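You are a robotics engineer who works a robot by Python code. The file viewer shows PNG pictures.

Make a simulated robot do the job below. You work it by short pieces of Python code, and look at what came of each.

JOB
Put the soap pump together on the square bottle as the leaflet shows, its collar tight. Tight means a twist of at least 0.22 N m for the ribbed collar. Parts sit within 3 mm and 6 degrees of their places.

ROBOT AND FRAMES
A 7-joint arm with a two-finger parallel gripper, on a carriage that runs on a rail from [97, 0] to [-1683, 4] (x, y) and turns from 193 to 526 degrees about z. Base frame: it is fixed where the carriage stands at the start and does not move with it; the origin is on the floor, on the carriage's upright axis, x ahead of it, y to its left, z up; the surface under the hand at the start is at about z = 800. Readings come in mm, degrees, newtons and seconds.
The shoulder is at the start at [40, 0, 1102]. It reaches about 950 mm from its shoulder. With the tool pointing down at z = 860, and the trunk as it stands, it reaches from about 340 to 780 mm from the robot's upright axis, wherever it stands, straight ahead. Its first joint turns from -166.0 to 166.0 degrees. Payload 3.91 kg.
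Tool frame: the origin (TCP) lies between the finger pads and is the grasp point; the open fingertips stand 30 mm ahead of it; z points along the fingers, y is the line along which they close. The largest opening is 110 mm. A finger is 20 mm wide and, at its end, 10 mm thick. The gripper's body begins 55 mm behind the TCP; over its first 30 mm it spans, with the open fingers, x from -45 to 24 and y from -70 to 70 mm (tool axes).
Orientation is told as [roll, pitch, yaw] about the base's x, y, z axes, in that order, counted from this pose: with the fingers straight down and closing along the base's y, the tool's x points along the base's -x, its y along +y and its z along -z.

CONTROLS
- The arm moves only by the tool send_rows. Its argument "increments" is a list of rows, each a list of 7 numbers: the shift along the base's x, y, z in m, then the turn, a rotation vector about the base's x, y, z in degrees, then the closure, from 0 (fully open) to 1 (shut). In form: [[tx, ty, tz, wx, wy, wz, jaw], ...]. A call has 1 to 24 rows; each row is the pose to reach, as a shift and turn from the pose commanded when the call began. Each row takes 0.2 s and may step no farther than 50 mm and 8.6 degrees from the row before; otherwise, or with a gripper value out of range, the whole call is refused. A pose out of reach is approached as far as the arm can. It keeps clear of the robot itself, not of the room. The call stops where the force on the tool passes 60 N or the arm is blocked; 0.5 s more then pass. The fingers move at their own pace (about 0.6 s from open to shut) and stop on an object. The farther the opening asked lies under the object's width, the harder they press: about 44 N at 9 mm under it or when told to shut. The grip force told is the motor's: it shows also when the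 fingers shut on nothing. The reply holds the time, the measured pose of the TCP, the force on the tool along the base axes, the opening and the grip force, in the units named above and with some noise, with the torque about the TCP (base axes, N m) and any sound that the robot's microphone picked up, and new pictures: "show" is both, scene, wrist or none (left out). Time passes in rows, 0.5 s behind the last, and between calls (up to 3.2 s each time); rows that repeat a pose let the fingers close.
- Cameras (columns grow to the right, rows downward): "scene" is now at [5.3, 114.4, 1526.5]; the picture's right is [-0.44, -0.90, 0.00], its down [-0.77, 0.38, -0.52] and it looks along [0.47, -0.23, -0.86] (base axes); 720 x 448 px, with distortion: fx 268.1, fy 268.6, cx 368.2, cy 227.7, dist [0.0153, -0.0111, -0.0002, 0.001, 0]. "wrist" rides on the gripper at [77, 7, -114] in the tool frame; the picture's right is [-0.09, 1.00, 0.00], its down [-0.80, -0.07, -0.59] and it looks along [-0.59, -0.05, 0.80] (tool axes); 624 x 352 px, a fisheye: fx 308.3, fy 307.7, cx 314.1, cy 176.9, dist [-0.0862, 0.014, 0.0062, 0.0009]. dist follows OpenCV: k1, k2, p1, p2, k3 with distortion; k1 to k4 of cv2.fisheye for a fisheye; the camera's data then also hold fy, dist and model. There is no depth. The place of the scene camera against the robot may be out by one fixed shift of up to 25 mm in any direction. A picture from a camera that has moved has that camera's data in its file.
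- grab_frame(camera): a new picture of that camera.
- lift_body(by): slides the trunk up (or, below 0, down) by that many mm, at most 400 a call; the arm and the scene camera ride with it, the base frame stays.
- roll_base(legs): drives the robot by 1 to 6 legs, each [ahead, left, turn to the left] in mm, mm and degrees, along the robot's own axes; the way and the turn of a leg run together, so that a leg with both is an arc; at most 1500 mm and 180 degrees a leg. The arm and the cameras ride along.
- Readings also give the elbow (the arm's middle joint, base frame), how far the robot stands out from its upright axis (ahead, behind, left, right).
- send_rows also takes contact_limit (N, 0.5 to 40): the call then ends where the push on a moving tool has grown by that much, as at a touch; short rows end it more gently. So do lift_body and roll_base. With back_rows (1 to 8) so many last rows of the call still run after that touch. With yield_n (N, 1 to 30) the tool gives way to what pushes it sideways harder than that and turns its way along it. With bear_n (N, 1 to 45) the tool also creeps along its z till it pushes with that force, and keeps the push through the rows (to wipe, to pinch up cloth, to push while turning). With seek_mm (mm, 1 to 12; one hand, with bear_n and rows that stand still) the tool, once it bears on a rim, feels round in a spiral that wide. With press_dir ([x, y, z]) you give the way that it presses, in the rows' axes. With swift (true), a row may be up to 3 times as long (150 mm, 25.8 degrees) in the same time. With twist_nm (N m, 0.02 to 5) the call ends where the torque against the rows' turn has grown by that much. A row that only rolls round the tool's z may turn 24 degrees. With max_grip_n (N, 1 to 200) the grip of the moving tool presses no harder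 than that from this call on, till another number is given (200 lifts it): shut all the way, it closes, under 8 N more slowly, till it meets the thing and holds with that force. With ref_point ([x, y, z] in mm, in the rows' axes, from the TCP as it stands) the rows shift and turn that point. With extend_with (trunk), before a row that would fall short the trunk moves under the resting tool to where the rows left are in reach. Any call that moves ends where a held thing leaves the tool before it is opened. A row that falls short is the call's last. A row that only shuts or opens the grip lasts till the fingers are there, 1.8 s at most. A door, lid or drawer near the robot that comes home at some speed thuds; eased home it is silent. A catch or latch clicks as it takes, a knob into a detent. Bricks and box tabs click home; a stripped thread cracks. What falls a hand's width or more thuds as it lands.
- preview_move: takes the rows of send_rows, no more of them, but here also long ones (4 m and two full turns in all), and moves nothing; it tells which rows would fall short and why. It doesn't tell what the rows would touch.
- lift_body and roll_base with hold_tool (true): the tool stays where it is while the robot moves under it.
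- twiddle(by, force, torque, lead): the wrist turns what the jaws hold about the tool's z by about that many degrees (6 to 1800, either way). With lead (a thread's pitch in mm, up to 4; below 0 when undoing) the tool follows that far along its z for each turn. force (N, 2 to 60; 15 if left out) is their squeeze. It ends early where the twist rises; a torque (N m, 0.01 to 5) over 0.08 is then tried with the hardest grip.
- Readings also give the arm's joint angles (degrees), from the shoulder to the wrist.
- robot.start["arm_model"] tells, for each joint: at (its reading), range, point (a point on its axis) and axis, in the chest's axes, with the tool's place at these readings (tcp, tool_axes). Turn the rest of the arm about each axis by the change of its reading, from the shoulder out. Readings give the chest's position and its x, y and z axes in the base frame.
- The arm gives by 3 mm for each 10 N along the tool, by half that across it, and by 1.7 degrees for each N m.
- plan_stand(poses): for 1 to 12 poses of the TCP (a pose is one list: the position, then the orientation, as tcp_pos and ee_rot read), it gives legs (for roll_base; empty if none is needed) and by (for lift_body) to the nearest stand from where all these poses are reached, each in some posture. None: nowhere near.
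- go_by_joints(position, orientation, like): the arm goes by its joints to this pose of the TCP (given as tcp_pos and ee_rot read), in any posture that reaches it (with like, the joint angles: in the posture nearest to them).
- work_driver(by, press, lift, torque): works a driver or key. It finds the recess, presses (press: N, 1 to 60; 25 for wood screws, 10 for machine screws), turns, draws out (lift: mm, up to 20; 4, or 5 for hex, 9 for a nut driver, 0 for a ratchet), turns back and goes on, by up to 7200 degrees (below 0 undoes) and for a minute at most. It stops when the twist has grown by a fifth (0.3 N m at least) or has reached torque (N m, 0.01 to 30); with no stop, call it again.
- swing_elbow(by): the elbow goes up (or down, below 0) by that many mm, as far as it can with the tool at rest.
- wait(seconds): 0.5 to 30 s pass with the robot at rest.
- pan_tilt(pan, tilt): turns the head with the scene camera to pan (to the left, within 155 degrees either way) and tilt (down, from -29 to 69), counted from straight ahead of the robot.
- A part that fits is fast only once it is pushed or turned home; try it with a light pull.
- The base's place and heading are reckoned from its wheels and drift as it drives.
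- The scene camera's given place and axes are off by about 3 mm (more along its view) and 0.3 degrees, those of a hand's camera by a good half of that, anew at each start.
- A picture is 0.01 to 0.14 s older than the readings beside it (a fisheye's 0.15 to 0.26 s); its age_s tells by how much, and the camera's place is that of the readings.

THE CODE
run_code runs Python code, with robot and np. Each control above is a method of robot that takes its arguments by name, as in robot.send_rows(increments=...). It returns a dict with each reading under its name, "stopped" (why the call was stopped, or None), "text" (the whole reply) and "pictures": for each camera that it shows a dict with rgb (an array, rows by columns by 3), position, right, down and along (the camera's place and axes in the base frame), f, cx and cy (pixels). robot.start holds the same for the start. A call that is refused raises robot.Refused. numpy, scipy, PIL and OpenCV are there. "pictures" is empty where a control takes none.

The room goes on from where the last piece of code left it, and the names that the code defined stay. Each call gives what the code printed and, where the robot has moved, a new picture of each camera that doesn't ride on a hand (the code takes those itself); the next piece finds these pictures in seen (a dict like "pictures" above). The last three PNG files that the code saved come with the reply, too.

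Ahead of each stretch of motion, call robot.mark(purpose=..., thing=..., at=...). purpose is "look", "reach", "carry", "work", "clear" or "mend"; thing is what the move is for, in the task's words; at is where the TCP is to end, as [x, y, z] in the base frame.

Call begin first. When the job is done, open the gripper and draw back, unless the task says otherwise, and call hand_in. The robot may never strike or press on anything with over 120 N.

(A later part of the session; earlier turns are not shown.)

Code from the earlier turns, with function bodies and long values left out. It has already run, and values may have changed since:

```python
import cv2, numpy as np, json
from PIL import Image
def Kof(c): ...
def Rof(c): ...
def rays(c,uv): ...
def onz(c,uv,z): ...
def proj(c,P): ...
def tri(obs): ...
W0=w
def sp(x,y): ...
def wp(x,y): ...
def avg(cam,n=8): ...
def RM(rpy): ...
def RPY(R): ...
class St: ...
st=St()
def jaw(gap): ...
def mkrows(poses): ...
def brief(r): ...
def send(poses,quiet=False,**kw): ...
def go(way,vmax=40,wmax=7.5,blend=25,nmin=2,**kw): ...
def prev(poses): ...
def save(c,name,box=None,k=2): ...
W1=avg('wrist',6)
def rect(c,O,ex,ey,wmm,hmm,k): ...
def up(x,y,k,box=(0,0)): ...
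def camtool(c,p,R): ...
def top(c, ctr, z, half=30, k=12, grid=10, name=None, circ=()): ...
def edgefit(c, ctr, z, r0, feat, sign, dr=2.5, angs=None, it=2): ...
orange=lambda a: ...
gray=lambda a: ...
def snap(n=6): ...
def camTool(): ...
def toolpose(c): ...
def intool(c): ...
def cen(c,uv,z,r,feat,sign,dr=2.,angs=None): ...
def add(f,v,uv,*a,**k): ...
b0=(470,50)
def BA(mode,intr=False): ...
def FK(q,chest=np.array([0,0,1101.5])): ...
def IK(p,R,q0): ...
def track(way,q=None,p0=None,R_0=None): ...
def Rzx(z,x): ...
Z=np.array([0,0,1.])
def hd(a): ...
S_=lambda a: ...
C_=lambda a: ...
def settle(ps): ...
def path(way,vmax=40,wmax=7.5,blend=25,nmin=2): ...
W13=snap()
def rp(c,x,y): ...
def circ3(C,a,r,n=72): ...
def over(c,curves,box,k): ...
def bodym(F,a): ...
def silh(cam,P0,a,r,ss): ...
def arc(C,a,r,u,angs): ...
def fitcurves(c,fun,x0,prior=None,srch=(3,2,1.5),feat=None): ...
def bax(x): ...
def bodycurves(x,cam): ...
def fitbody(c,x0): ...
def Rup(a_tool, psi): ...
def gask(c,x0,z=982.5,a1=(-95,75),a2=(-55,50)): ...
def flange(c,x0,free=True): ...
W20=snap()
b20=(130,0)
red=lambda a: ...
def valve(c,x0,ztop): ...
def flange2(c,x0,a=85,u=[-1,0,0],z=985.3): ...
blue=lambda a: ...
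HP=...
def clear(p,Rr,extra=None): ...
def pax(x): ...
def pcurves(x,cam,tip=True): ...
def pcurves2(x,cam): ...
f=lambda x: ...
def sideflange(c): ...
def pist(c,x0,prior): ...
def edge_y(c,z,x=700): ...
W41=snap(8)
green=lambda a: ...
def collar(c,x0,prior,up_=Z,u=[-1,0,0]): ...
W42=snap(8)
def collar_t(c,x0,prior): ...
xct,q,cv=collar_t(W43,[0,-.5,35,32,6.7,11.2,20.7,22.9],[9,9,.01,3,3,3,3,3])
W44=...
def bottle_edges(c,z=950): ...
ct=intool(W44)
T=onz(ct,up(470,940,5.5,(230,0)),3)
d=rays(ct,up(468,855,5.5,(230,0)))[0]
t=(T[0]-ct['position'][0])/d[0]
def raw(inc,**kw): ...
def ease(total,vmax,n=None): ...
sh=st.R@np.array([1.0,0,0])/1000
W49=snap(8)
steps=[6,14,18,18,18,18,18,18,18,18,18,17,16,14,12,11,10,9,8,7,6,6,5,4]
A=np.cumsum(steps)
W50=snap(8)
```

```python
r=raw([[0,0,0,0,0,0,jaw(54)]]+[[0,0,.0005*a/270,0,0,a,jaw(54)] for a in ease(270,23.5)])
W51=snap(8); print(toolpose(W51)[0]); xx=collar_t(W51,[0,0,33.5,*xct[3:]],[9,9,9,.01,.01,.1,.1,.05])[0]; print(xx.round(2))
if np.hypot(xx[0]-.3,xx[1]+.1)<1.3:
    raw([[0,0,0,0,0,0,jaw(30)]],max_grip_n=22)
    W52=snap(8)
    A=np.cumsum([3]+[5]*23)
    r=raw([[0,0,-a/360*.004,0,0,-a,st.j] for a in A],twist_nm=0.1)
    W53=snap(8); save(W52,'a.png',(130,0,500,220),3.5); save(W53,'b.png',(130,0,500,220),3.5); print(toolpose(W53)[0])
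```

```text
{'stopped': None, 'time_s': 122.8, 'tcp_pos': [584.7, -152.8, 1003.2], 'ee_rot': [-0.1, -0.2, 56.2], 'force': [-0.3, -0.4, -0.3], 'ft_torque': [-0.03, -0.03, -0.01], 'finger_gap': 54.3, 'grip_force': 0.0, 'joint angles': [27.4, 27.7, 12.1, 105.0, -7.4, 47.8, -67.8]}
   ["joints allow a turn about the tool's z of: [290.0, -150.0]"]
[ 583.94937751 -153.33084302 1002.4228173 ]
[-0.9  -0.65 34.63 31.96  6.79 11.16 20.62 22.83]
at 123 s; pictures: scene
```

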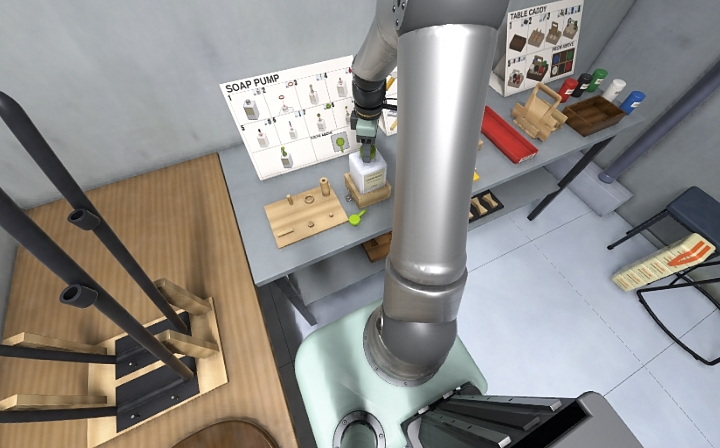

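```python
sh=st.R@np.array([-1.1,-.5,.5])/1000
raw([[*sh,0,0,0,jaw(50)],[*sh,0,0,0,jaw(30)]],max_grip_n=22)
W52=snap(8)
A=np.cumsum([3]+[5]*23)
r=raw([[0,0,-a/360*.004,0,0,-a,st.j] for a in A],twist_nm=0.1)
W53=snap(8); save(W52,'a.png',(130,0,500,220),3.5); save(W53,'b.png',(130,0,500,220),3.5); print(toolpose(W53)[0])
```

```text
{'stopped': None, 'time_s': 123.8, 'tcp_pos': [587.4, -151.6, 1002.3], 'ee_rot': [-0.1, -0.2, 56.2], 'force': [0.2, 0.6, -0.6], 'ft_torque': [-0.02, 0.0, -0.02], 'finger_gap': 44.1, 'grip_force': 21.9, 'joint angles': [27.2, 28.0, 12.0, 104.8, -7.4, 47.8, -67.7]}
   ["joints allow a turn about the tool's z of: [290.0, -150.0]"]
{'stopped': 'stopped in row 6: the torque grew by the amount asked; the commanded pose is now the measured one', 'time_s': 126.6, 'tcp_pos': [587.5, -151.9, 1002.1], 'ee_rot': [0.1, -0.2, 31.1], 'force': [-0.8, 0.3, -0.6], 'ft_torque': [-0.08, 0.05, 0.02], 'finger_gap': 44.1, 'grip_force': 20.6, 'joint angles': [22.7, 27.7, 6.3, 104.8, -3.7, 47.5, -45.7]}
   ["joints allow a turn about the tool's z of: [270.0, -170.0]", 'stopped in row 6: the torque grew by the amount asked; the commanded pose is now the measured one']
[ 585.80925718 -153.19246537 1001.12036058]
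at 127 s; pictures: scene, a.png, b.png
```

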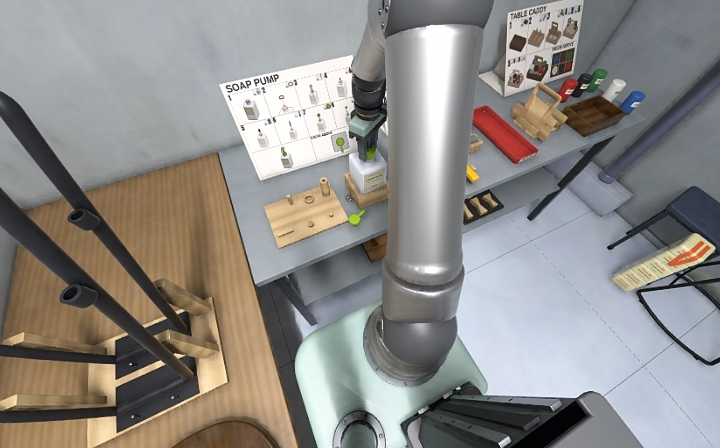

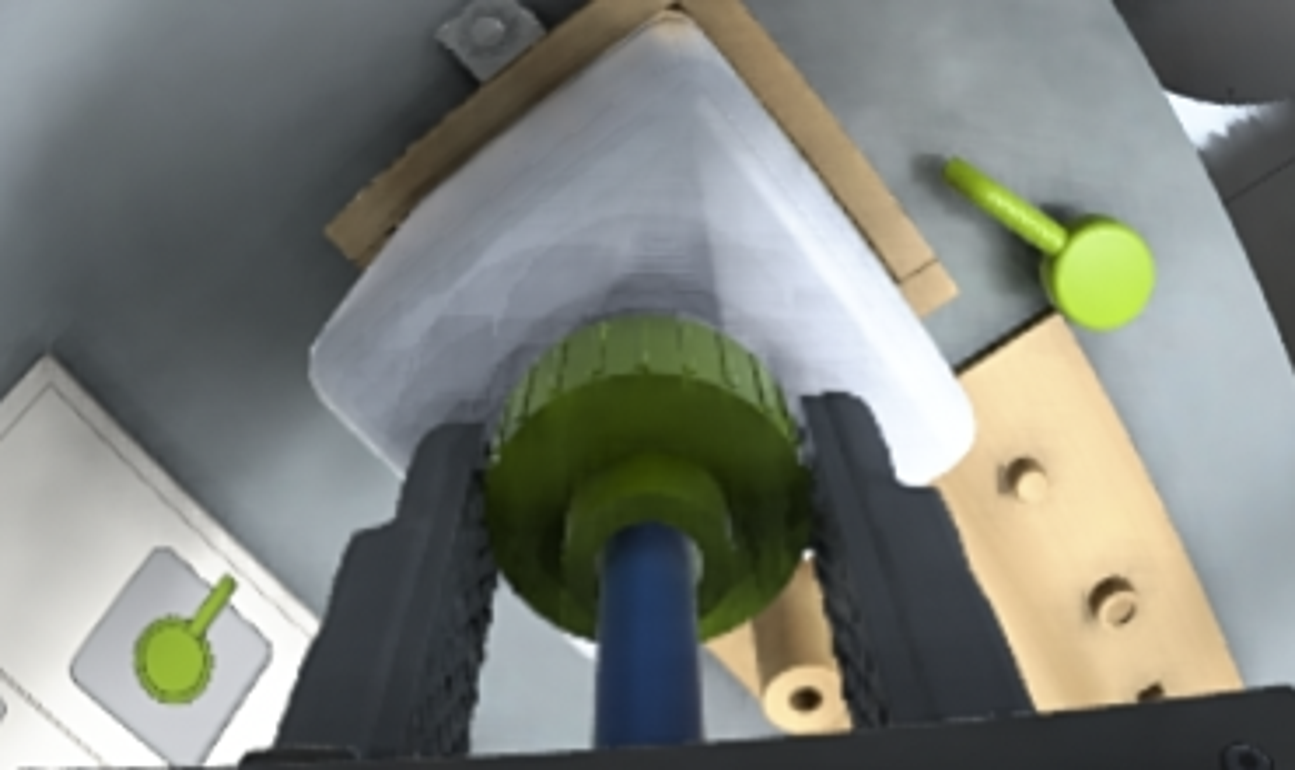

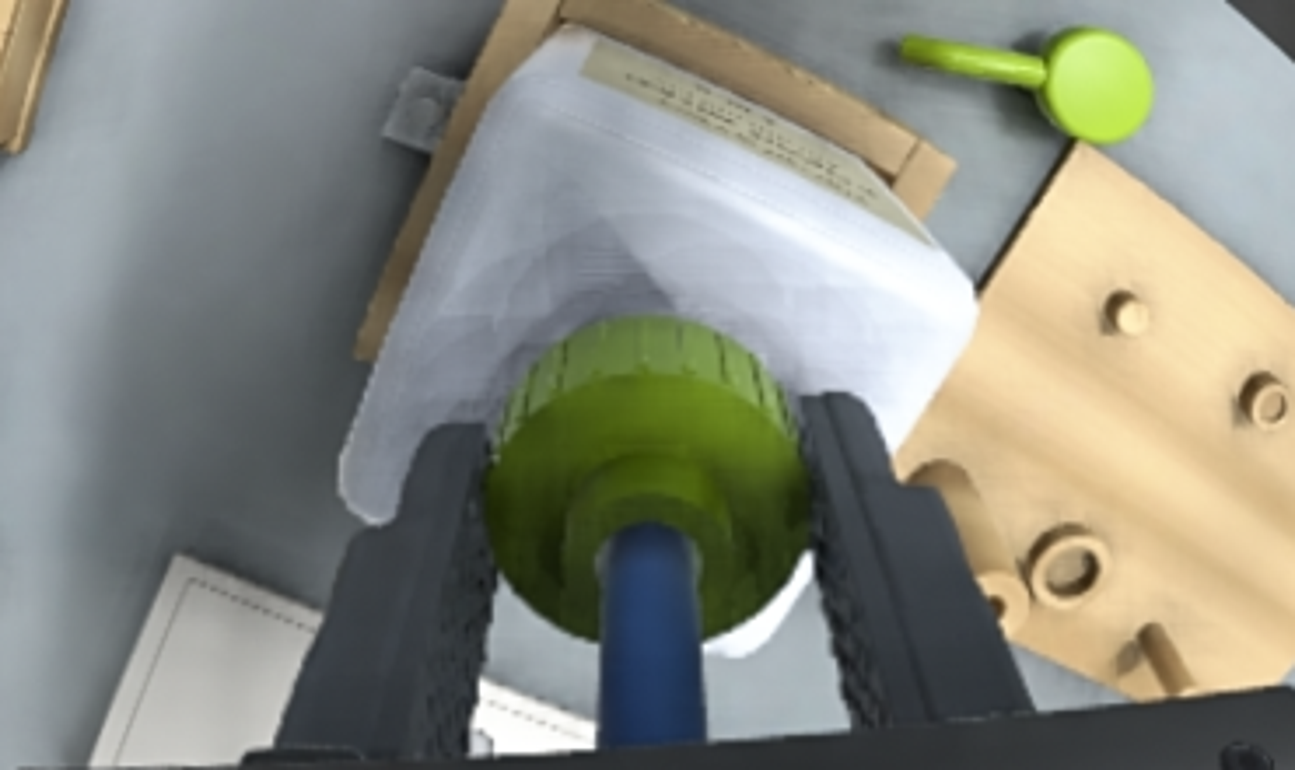

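```python
A=np.cumsum([1.25]*12)
r=raw([[0,0,-a/360*.004,0,0,-a,st.j] for a in A],twist_nm=0.3)
W54=snap(8); save(W54,'b.png',(130,0,500,220),3.5)
```

```text
{'stopped': None, 'time_s': 131.3, 'tcp_pos': [587.8, -151.5, 1002.1], 'ee_rot': [-0.1, -0.4, 16.4], 'force': [0.2, 0.5, 0.2], 'ft_torque': [-0.01, 0.01, 0.21], 'finger_gap': 44.1, 'grip_force': 20.8, 'joint angles': [20.0, 27.6, 2.9, 104.8, -1.6, 47.4, -32.8]}
   ["joints allow a turn about the tool's z of: [250.0, -190.0]"]
at 131 s; pictures: scene, b.png
```

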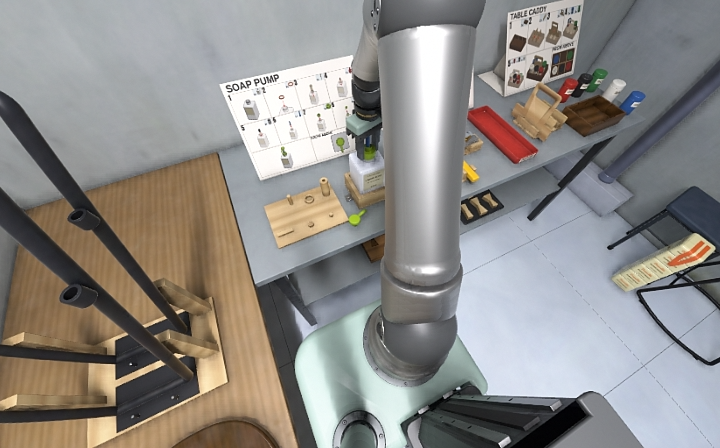

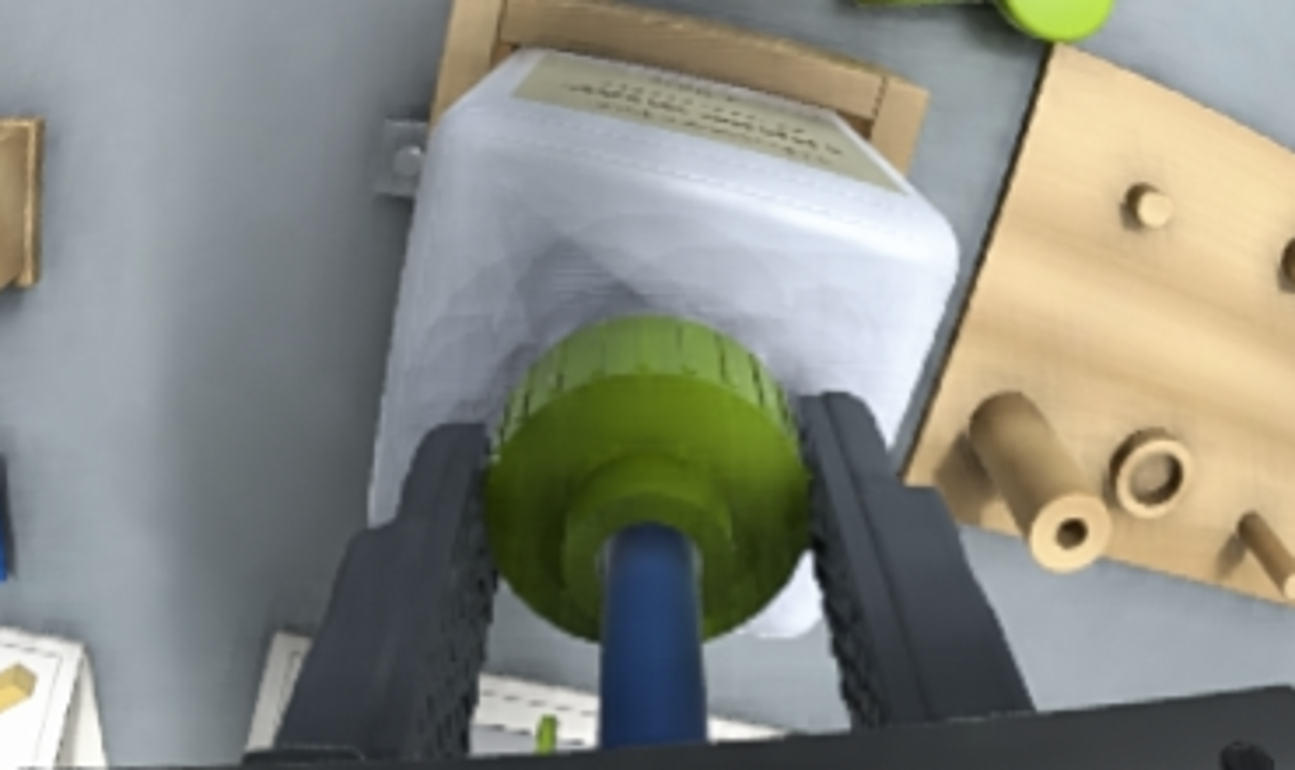

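```python
A=np.cumsum([1.5]+[2]*6+[1.5])
r=raw([[0,0,-a/360*.004,0,0,-a,st.j] for a in A],twist_nm=0.22)
W55=snap(8); save(W55,'b.png',(130,0,500,220),3.5)
```

```text
{'stopped': 'stopped in row 5: the torque grew by the amount asked; the commanded pose is now the measured one', 'time_s': 133.4, 'tcp_pos': [587.8, -151.4, 1001.9], 'ee_rot': [0.0, -0.1, 8.2], 'force': [0.2, -0.1, 0.5], 'ft_torque': [-0.01, 0.02, -0.01], 'finger_gap': 44.1, 'grip_force': 20.7, 'joint angles': [18.4, 27.6, 1.0, 104.8, -0.6, 47.4, -25.3]}
   ["joints allow a turn about the tool's z of: [250.0, -190.0]", 'stopped in row 5: the torque grew by the amount asked; the commanded pose is now the measured one']
at 133 s; pictures: scene, b.png
```

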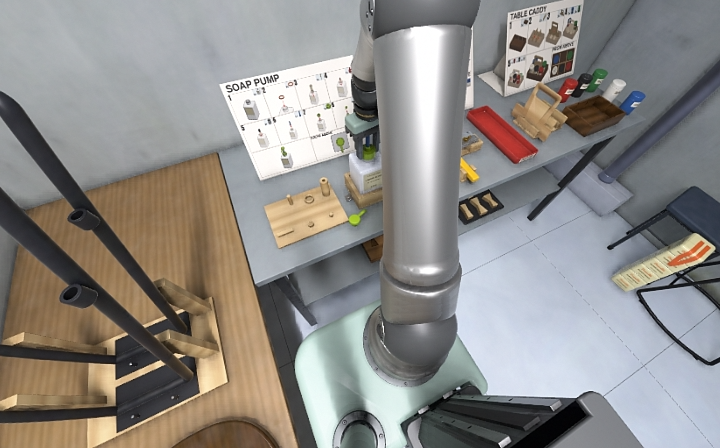

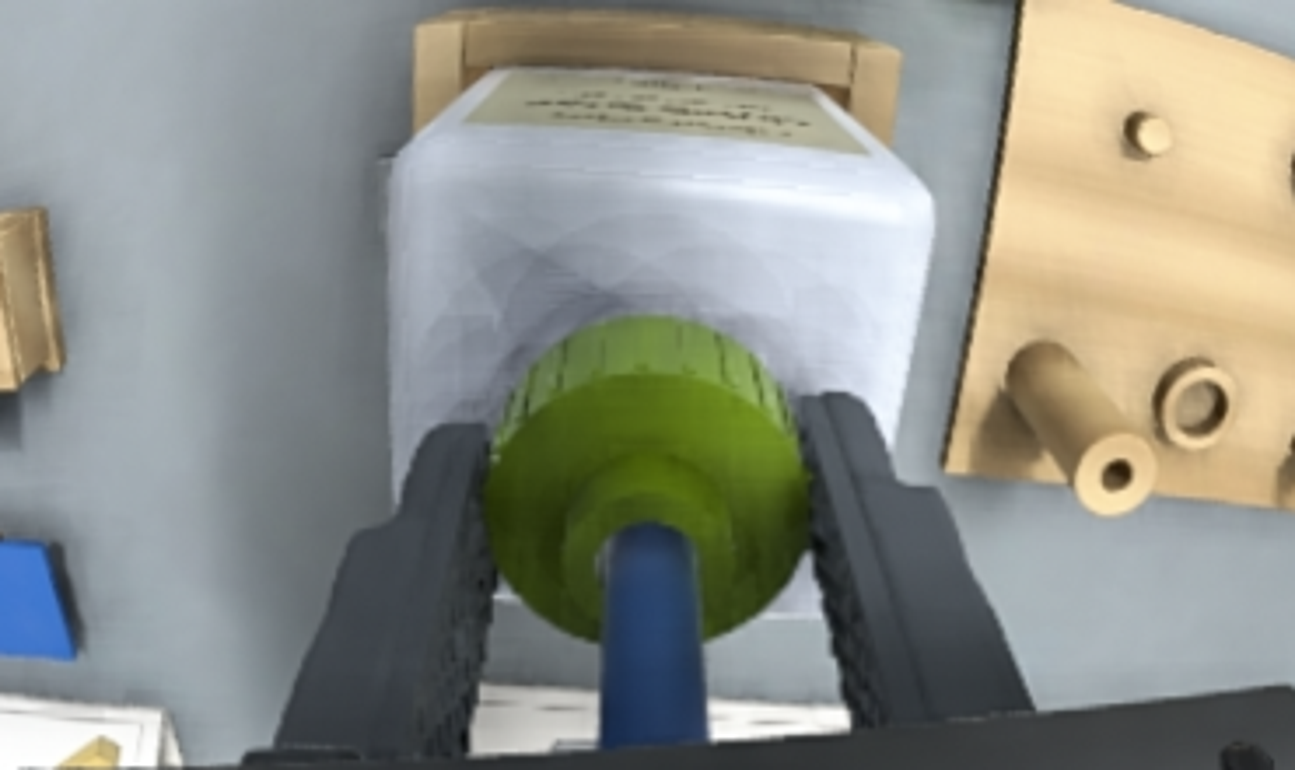

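```python
A=np.cumsum([.5]*20)
r=raw([[0,0,0,0,0,-a,st.j] for a in A],twist_nm=0.30)
W56=snap(8); save(W56,'b.png',(130,0,500,220),3.5)
print(RPY(toolpose(W55)[1]),RPY(toolpose(W56)[1]))
```

```text
{'stopped': 'stopped in row 4: the torque grew by the amount asked; the commanded pose is now the measured one', 'time_s': 134.5, 'tcp_pos': [587.9, -151.1, 1001.9], 'ee_rot': [-0.1, -0.2, 7.7], 'force': [0.2, 0.5, 0.2], 'ft_torque': [-0.01, -0.05, 0.02], 'finger_gap': 44.1, 'grip_force': 21.1, 'joint angles': [18.2, 27.6, 0.8, 104.8, -0.6, 47.4, -24.8]}
   ["joints allow a turn about the tool's z of: [250.0, -200.0]", 'stopped in row 4: the torque grew by the amount asked; the commanded pose is now the measured one']
[-0.15555517 -0.18623731  8.39928779] [-0.06596848 -0.31139894  7.6322973 ]
at 134 s; pictures: scene, b.png
```

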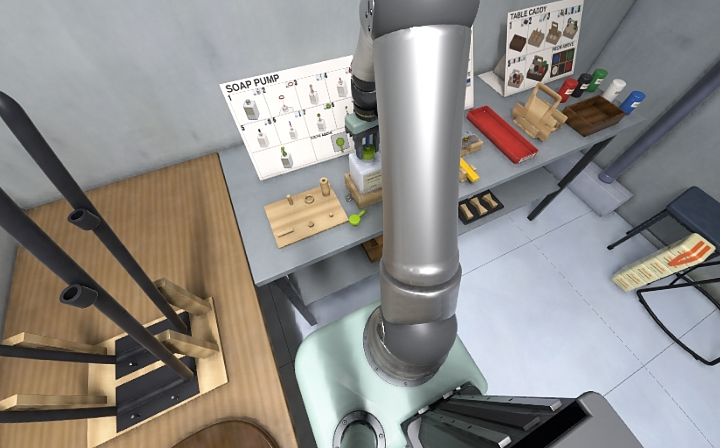

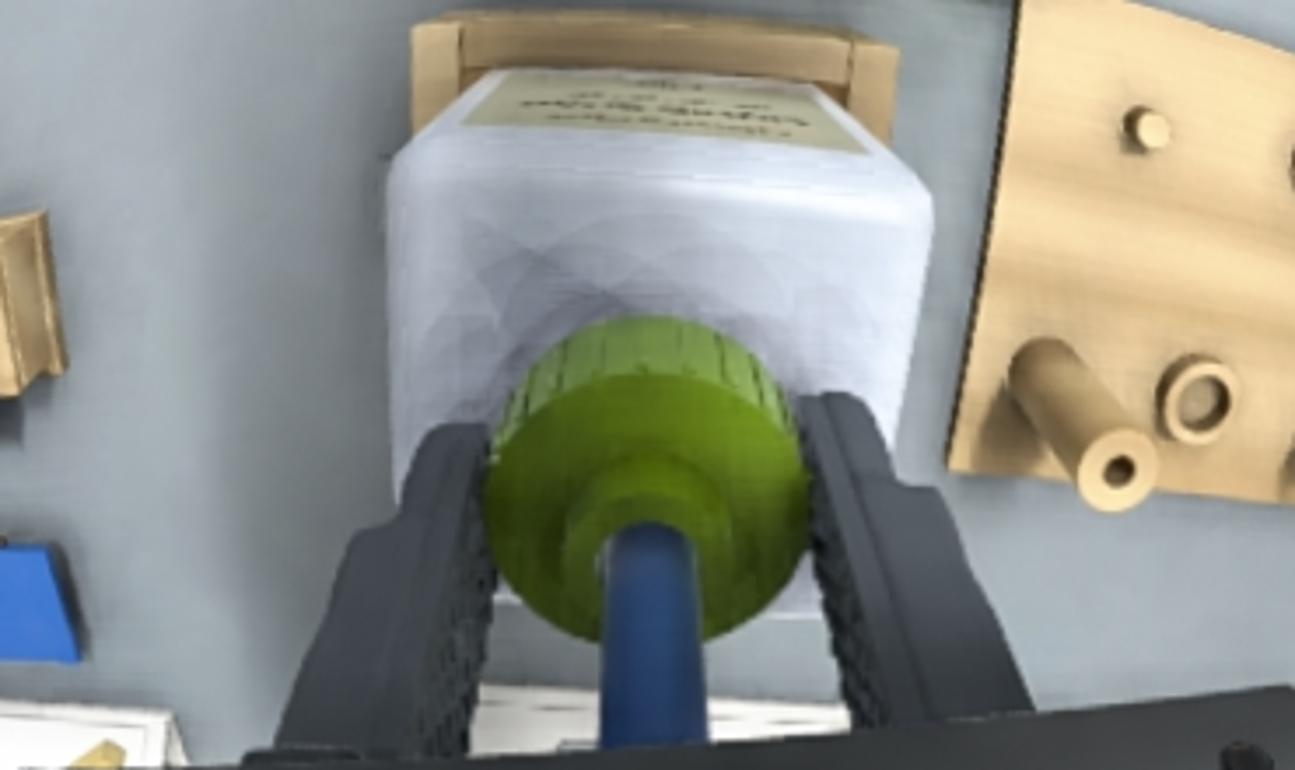

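```python
b35=(130,0)
print('top',tri([(W52,up(1103,275,3.5,b35)),(W53,up(1100,86,3.5,b35)),(W20,up(329,638,4,b20)),(W0,up(300,243,8,b0))]))
print('top',tri([(W52,up(1103,275,3.5,b35)),(W53,up(1100,86,3.5,b35)),(W20,up(329,638,4,b20))]))
print('tip',tri([(W52,up(954,169,3.5,b35)),(W53,up(908,48,3.5,b35)),(W20,up(155,722,4,b20)),(W0,up(98,297,8,b0))]))
ims=[top(c,(492,-78),826,50,5) for c in (W20,W52,W53)]
Image.fromarray(np.hstack(ims)).save('a.png')
save(W13,'b.png',(270,180,330,225),16)
Image.fromarray(np.hstack([top(c,(586,-152),950,65,5) for c in (W1,W56)])).save('c.png')
```

```text
top (array([483.1, -59.5, 825.1]), [0.8, 0.7, 0.6, 1.5])
top (array([482.9, -59.7, 824. ]), [0.4, 0.2, 0.3])
tip (array([ 504.7, -110.4,  815. ]), [0.7, 1.4, 0.4, 1.3])
at 134 s; pictures: a.png, b.png, c.png
```

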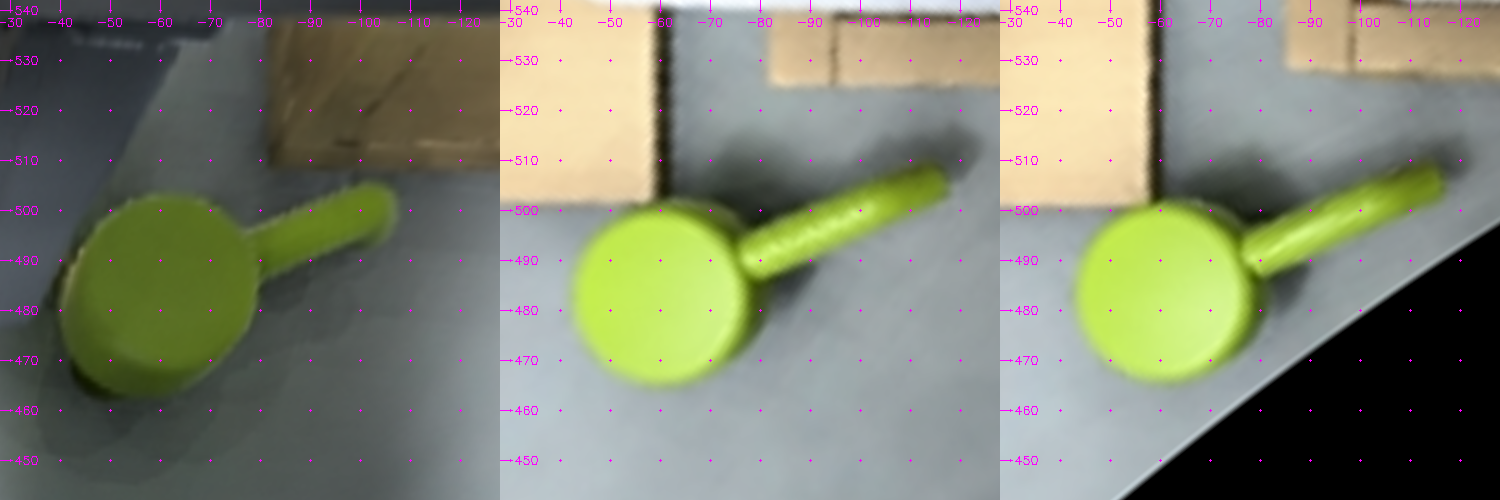

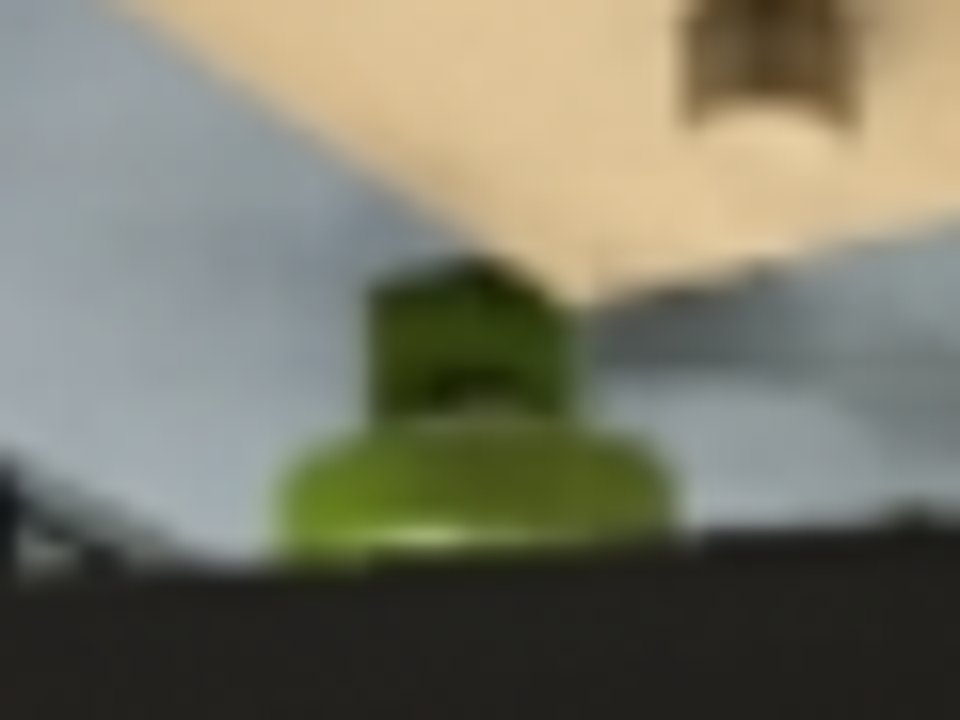

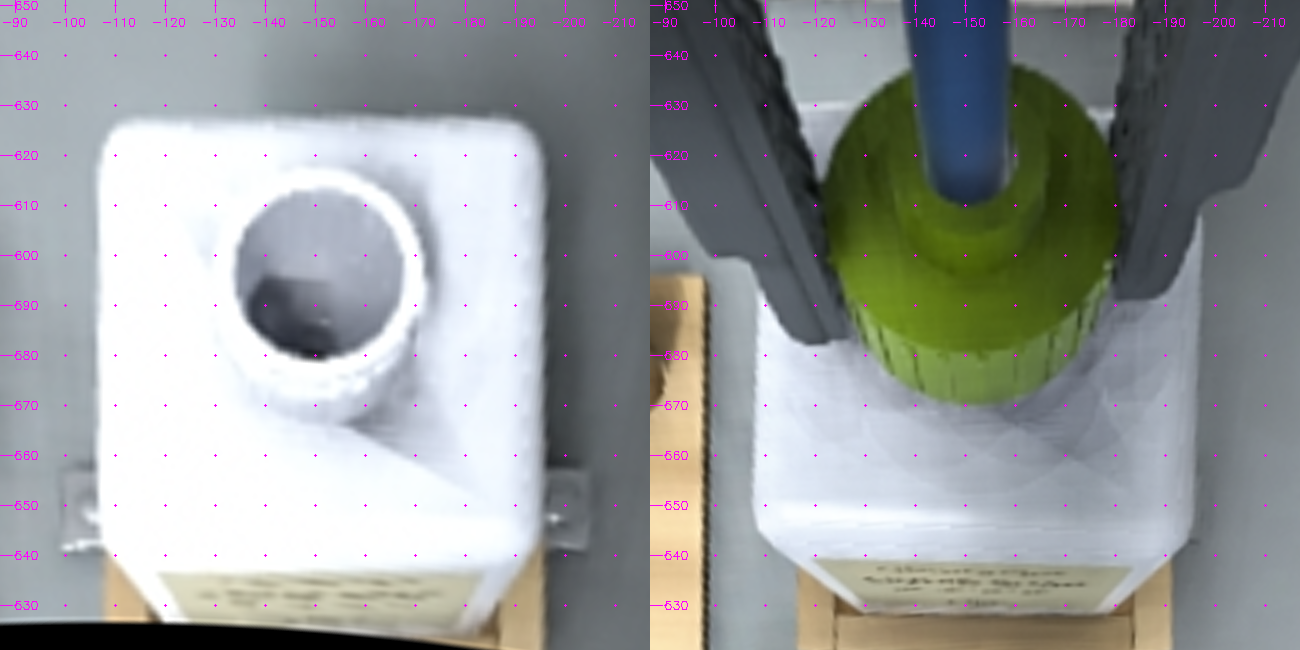

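```python
Rh=RM([0,0,-40])
sv=st.j;st.j=jaw(54)
way=[((586,-152,1090),RM([0,0,4]),None),((500,-75,1085),RM([0,0,-22]),None),((483,-60,985),RM([0,0,-36]),None),((483,-60,878),Rh,jaw(52))]
ps=path(way,vmax=38,blend=22);st.j=sv
FT=np.array([[x,y,z] for x in(-10,10) for y in(-44,-27,27,44) for z in(30,0,-30)],float)
for p,Rr,j in ps:
    P=p+np.vstack([HP,FT])@Rr.T; ds=np.linalg.norm(np.c_[P[:,0]-586,P[:,1]+152,np.maximum(0,P[:,2]-1041)],axis=1).min()-6
    print(p.round(),clear(p,Rr,FT)[:3],round(ds))
print(clear(np.array([483,-60,842]),Rh,FT))
robot.mark(purpose='clear',thing='collar',at=[586,-152,1085])
send([(st.p,st.R,jaw(54))]+ps[:3])
robot.mark(purpose='reach',thing='pump head',at=[483,-60,842])
send(ps[3:])
W57=snap(8); save(W57,'a.png',(180,20,480,230),4.5); print(toolpose(W57)[0])
```

```text
[ 588. -151. 1017.] [27, 6, 132] 22
[ 587. -152. 1048.] [58, 32, 159] 22
[ 584. -150. 1081.] [91, 64, 188] 22
[ 565. -134. 1089.] [99, 72, 193] 17
[ 541. -112. 1087.] [97, 73, 192] 38
[ 517.  -91. 1086.] [98, 84, 194] 69
[ 499.  -74. 1073.] [94, 93, 188] 95
[ 492.  -68. 1039.] [73, 89, 161] 88
[ 486.  -63. 1003.] [65, 95, 136] 84
[483. -60. 967.] [69, 74, 115] 87
[483. -60. 930.] [39, 66, 101] 86
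[483. -60. 899.] [30, 66, 93] 78
[483. -60. 882.] [30, 66, 80] 77
[483. -60. 878.] [30, 66, 77] 77
[30, 56, 57, 235, 12]
{'stopped': None, 'time_s': 135.9, 'tcp_pos': [581.7, -151.2, 1081.5], 'ee_rot': [-0.1, 0.0, 4.3], 'force': [0.6, 0.1, 0.1], 'ft_torque': [0.0, 0.02, 0.0], 'finger_gap': 54.1, 'grip_force': 0.1, 'joint angles': [17.8, 20.8, 0.1, 101.0, -0.1, 58.1, -21.9]}
   ["joints allow a turn about the tool's z of: [240.0, -200.0]"]
{'stopped': None, 'time_s': 138.5, 'tcp_pos': [481.6, -61.4, 877.2], 'ee_rot': [-0.1, 0.1, -39.9], 'force': [0.2, 0.0, -0.3], 'ft_torque': [0.02, -0.01, 0.01], 'finger_gap': 52.0, 'grip_force': 0.0, 'joint angles': [7.1, 30.4, -2.5, 130.4, 3.9, 19.4, 27.0]}
   ["joints allow a turn about the tool's z of: [200.0, -260.0]"]
[481.57216191 -61.66270256 878.47721212]
at 139 s; pictures: scene, a.png
```

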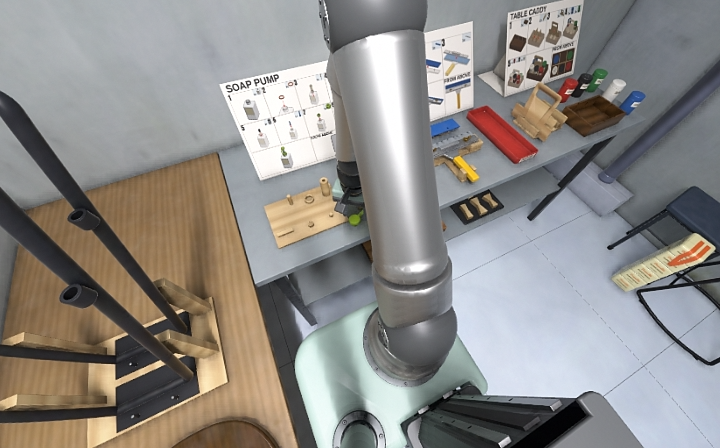

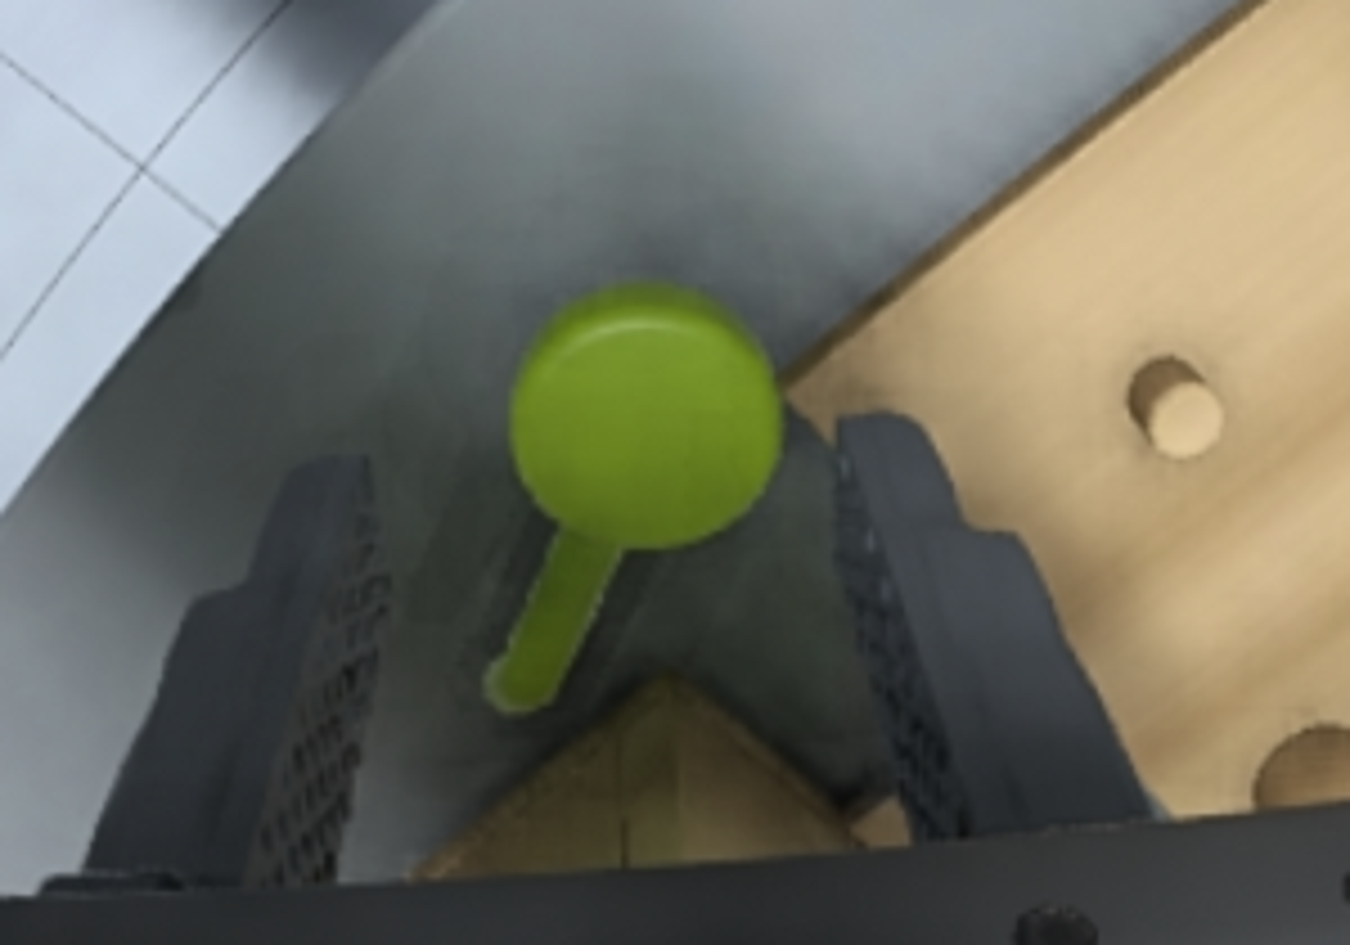

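```python
def headc(x,cam,up_=Z,sp_in=(22,44)):
    C=np.array(x[:3]);u=cam-C;u=u-up_*(u@up_);u/=np.linalg.norm(u)  # C: centre of the top face
    d=np.array([C_(x[5]),S_(x[5]),0.])
    rel=lambda a:np.degrees(np.arccos(np.clip((arc(np.zeros(3),up_,1,u,[a])[0])@d,-1,1)))
    far=[a for a in range(96,265,7) if rel(a)>24]
    seg=np.split(far,np.where(np.diff(far)>7)[0]+1)
    cv=[arc(C-up_*1.2,up_,x[3],u,s) for s in seg if len(s)>1]
    near=[a for a in range(-75,76,7) if rel(a)>24]
    seg=np.split(near,np.where(np.diff(near)>7)[0]+1)
    cv+=[arc(C-up_*x[4],up_,x[3],u,s) for s in seg if len(s)>1]
    cv+=silh(cam,C-up_*x[6],d,x[7],np.linspace(*sp_in,8))
    return cv
x0=np.array([483,-60,824.5,18,9,-67.3,5,4.5])
for c in(W57,W20,W52):
    # keep the sample counts fixed while fitting
    cam=c['position']
    def f(x,cam=cam):
        y=np.array(x);cv=headc(np.r_[x0[:2]+0*y[:2],y[2:5],x0[5],y[6:]],cam)[:-2]
        return [P+np.r_[y[:2]-x0[:2],0] for P in cv]+headc(y,cam)[-2:]
    xh,*q=fitcurves(c,f,x0,prior=[9,9,.02,2,1,9,.3,1],srch=(5,3,2,1.5),feat=green);print(xh.round(2),q)
    if c is W57: XH=xh; Image.fromarray(over(c,f(xh),(270,70,380,190),9)).save('a.png')
print(tri([(W57,proj(W57,XH[:3])),(W52,proj(W52,xh[:3]))]))
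```

```text
[485.87 -58.75 824.5   18.29  10.63 -66.75   5.     4.67] [0.11, 56, 57]
[486.8  -62.61 824.5   18.31  10.49 -67.08   4.99   4.54] [0.17, 55, 56]
[482.07 -58.47 824.5   17.51   4.59 -66.51   5.     4.52] [0.18, 56, 56]
(array([483.7, -58.8, 826.8]), [1.5, 1.5])
at 139 s; pictures: a.png
```

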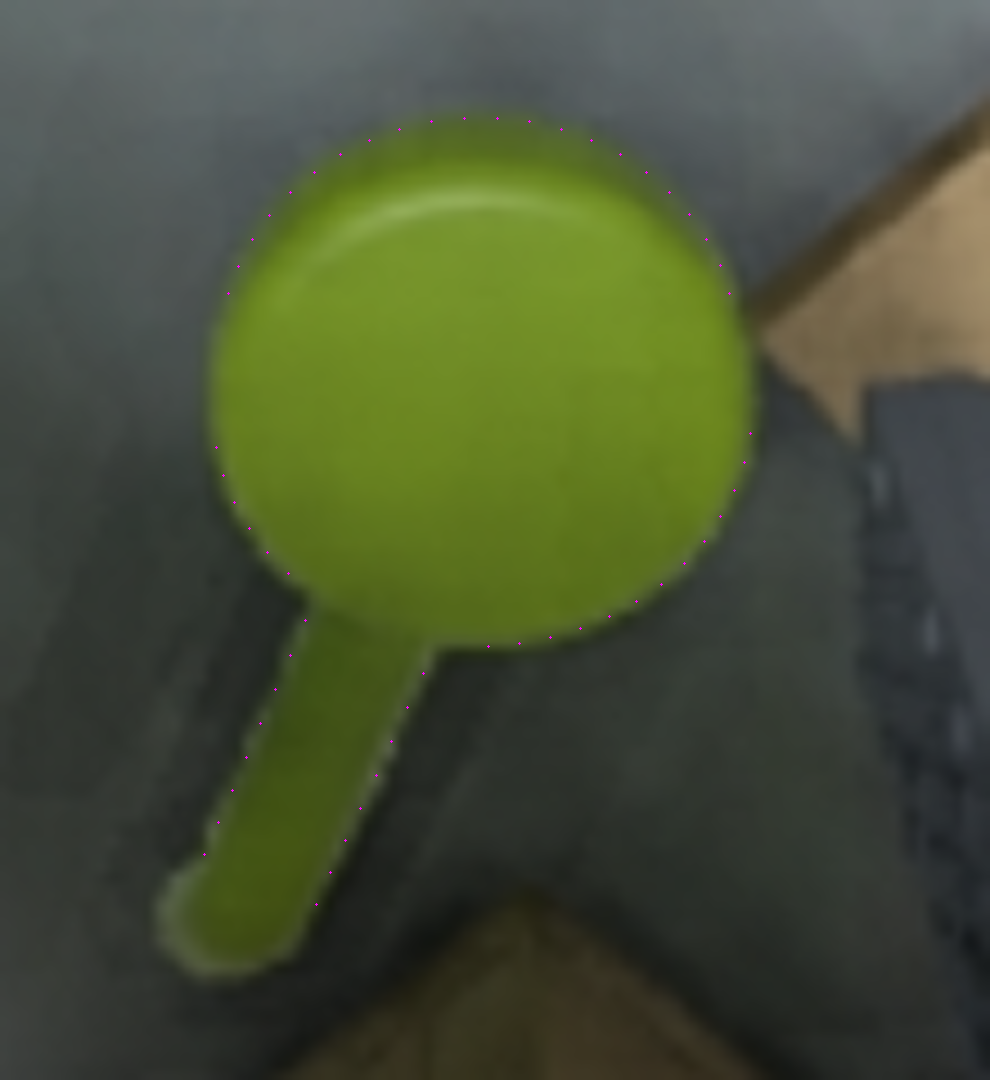

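```python
p,Rt=toolpose(W57); c_=onz(W57,proj(W57,XH[:3]),828.5); d_=c_[:2]-(p+Rt@np.array([0,-.3,20]))[:2]; print(c_,d_)
x,y=st.p[:2]+d_
go([((x,y,866),Rh,None),((x,y,844),Rh,jaw(48))],vmax=16,blend=5)
W58=snap(8)
def fithead(c,x0,prior,up_=Z):
    cam=c['position'];x0=np.array(x0,float)
    def f(x):
        y=np.array(x);cv=headc(np.r_[x0[:2],y[2:5],x0[5],y[6:]],cam,up_,(21,38))[:-2]
        return [P+np.r_[y[:2]-x0[:2],0] for P in cv]+headc(y,cam,up_,(21,38))[-2:]
    xh,*q=fitcurves(c,f,x0,prior=prior,srch=(5,3,2,1.5),feat=green);return xh,q,f(xh)
xh,q,cv=fithead(W58,[*c_[:2],828.5,17.9,10.3,-66.8,5,4.5],[9,9,.02,2,1,9,.3,1]);print(xh.round(2),q)
p,Rt=toolpose(W58);print(p,Rt.T@(xh[:3]-p))
Image.fromarray(over(W58,cv,(240,70,390,220),7)).save('a.png')
```

```text
[484.45924883 -57.52803425 828.5       ] [3.11727764 4.32919252]
{'stopped': None, 'time_s': 139.8, 'tcp_pos': [486.3, -56.0, 843.2], 'ee_rot': [-0.1, 0.2, -39.9], 'force': [0.0, 0.8, -0.7], 'ft_torque': [-0.05, 0.01, 0.02], 'finger_gap': 49.2, 'grip_force': 0.0, 'joint angles': [6.7, 35.9, -2.0, 129.4, 4.6, 15.0, 27.3]}
   ["joints allow a turn about the tool's z of: [200.0, -270.0]"]
[483.53 -57.74 828.5   17.69  10.87 -66.65   5.     4.5 ] [0.18, 55, 56]
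[484.29562343 -56.05380701 843.41500314] [-0.55570274 -1.7515185  14.91722263]
at 140 s; pictures: scene, a.png
```

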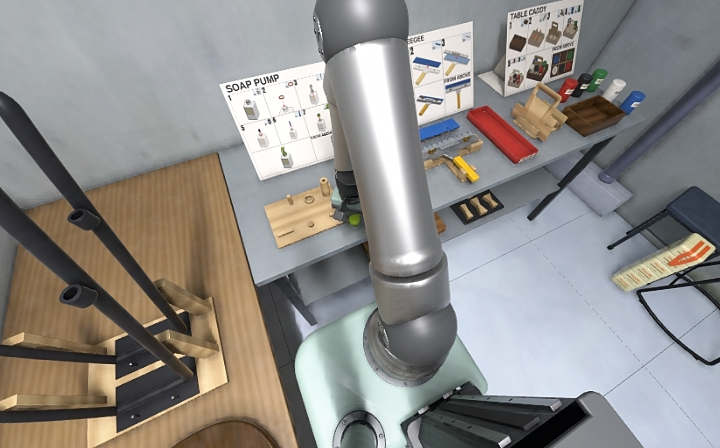

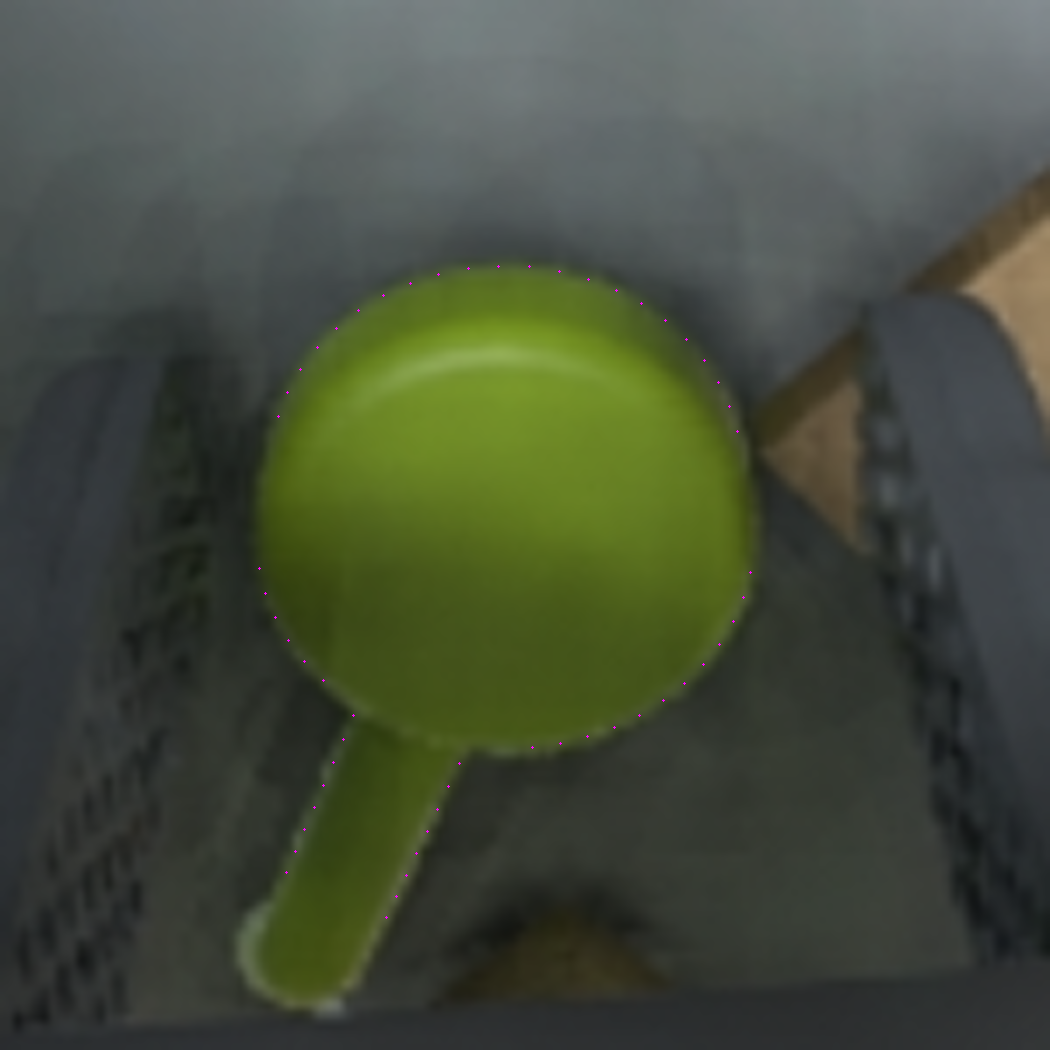

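```python
p=st.p+Rh@np.array([-.3,-1.3,0])
r=send([(p,Rh,jaw(44)),(p,Rh,jaw(20))],max_grip_n=40)
W59=snap(8)
p,Rt=toolpose(W59)
for z in(825,827,829):
    xh,q,cv=fithead(W59,[*onz(W59,proj(W59,p+Rt@[0,-.3,15]),z)[:2],z,17.9,10.5,-66.8,5,4.5],[9,9,.02,2,1,9,.3,1]);print(xh.round(2),q,(Rt.T@(xh[:3]-p)).round(2))
print(p,RPY(Rt))
Image.fromarray(over(W59,cv,(240,70,390,220),7)).save('a.png')
```

```text
{'stopped': None, 'time_s': 140.4, 'tcp_pos': [484.7, -56.7, 843.6], 'ee_rot': [-0.1, 0.2, -39.9], 'force': [0.5, -0.4, -0.2], 'ft_torque': [0.01, 0.02, 0.0], 'finger_gap': 33.9, 'grip_force': 44.1, 'joint angles': [6.9, 35.9, -1.9, 129.4, 4.5, 14.9, 27.2]}
   ["joints allow a turn about the tool's z of: [200.0, -270.0]"]
[487.15 -59.92 825.    18.39  11.11 -66.99   5.     4.65] [0.18, 55, 56] [-3.29 -0.39 18.62]
[486.29 -59.06 827.    18.13  10.92 -67.02   5.     4.6 ] [0.19, 55, 56] [-2.07 -0.29 16.63]
[485.42 -58.23 829.    17.88  10.69 -67.05   5.     4.57] [0.13, 55, 56] [-0.87 -0.22 14.63]
[484.93094796 -57.536301   843.63251583] [-2.15581230e-02  1.79475728e-01 -3.99822640e+01]
at 140 s; pictures: scene, a.png
```

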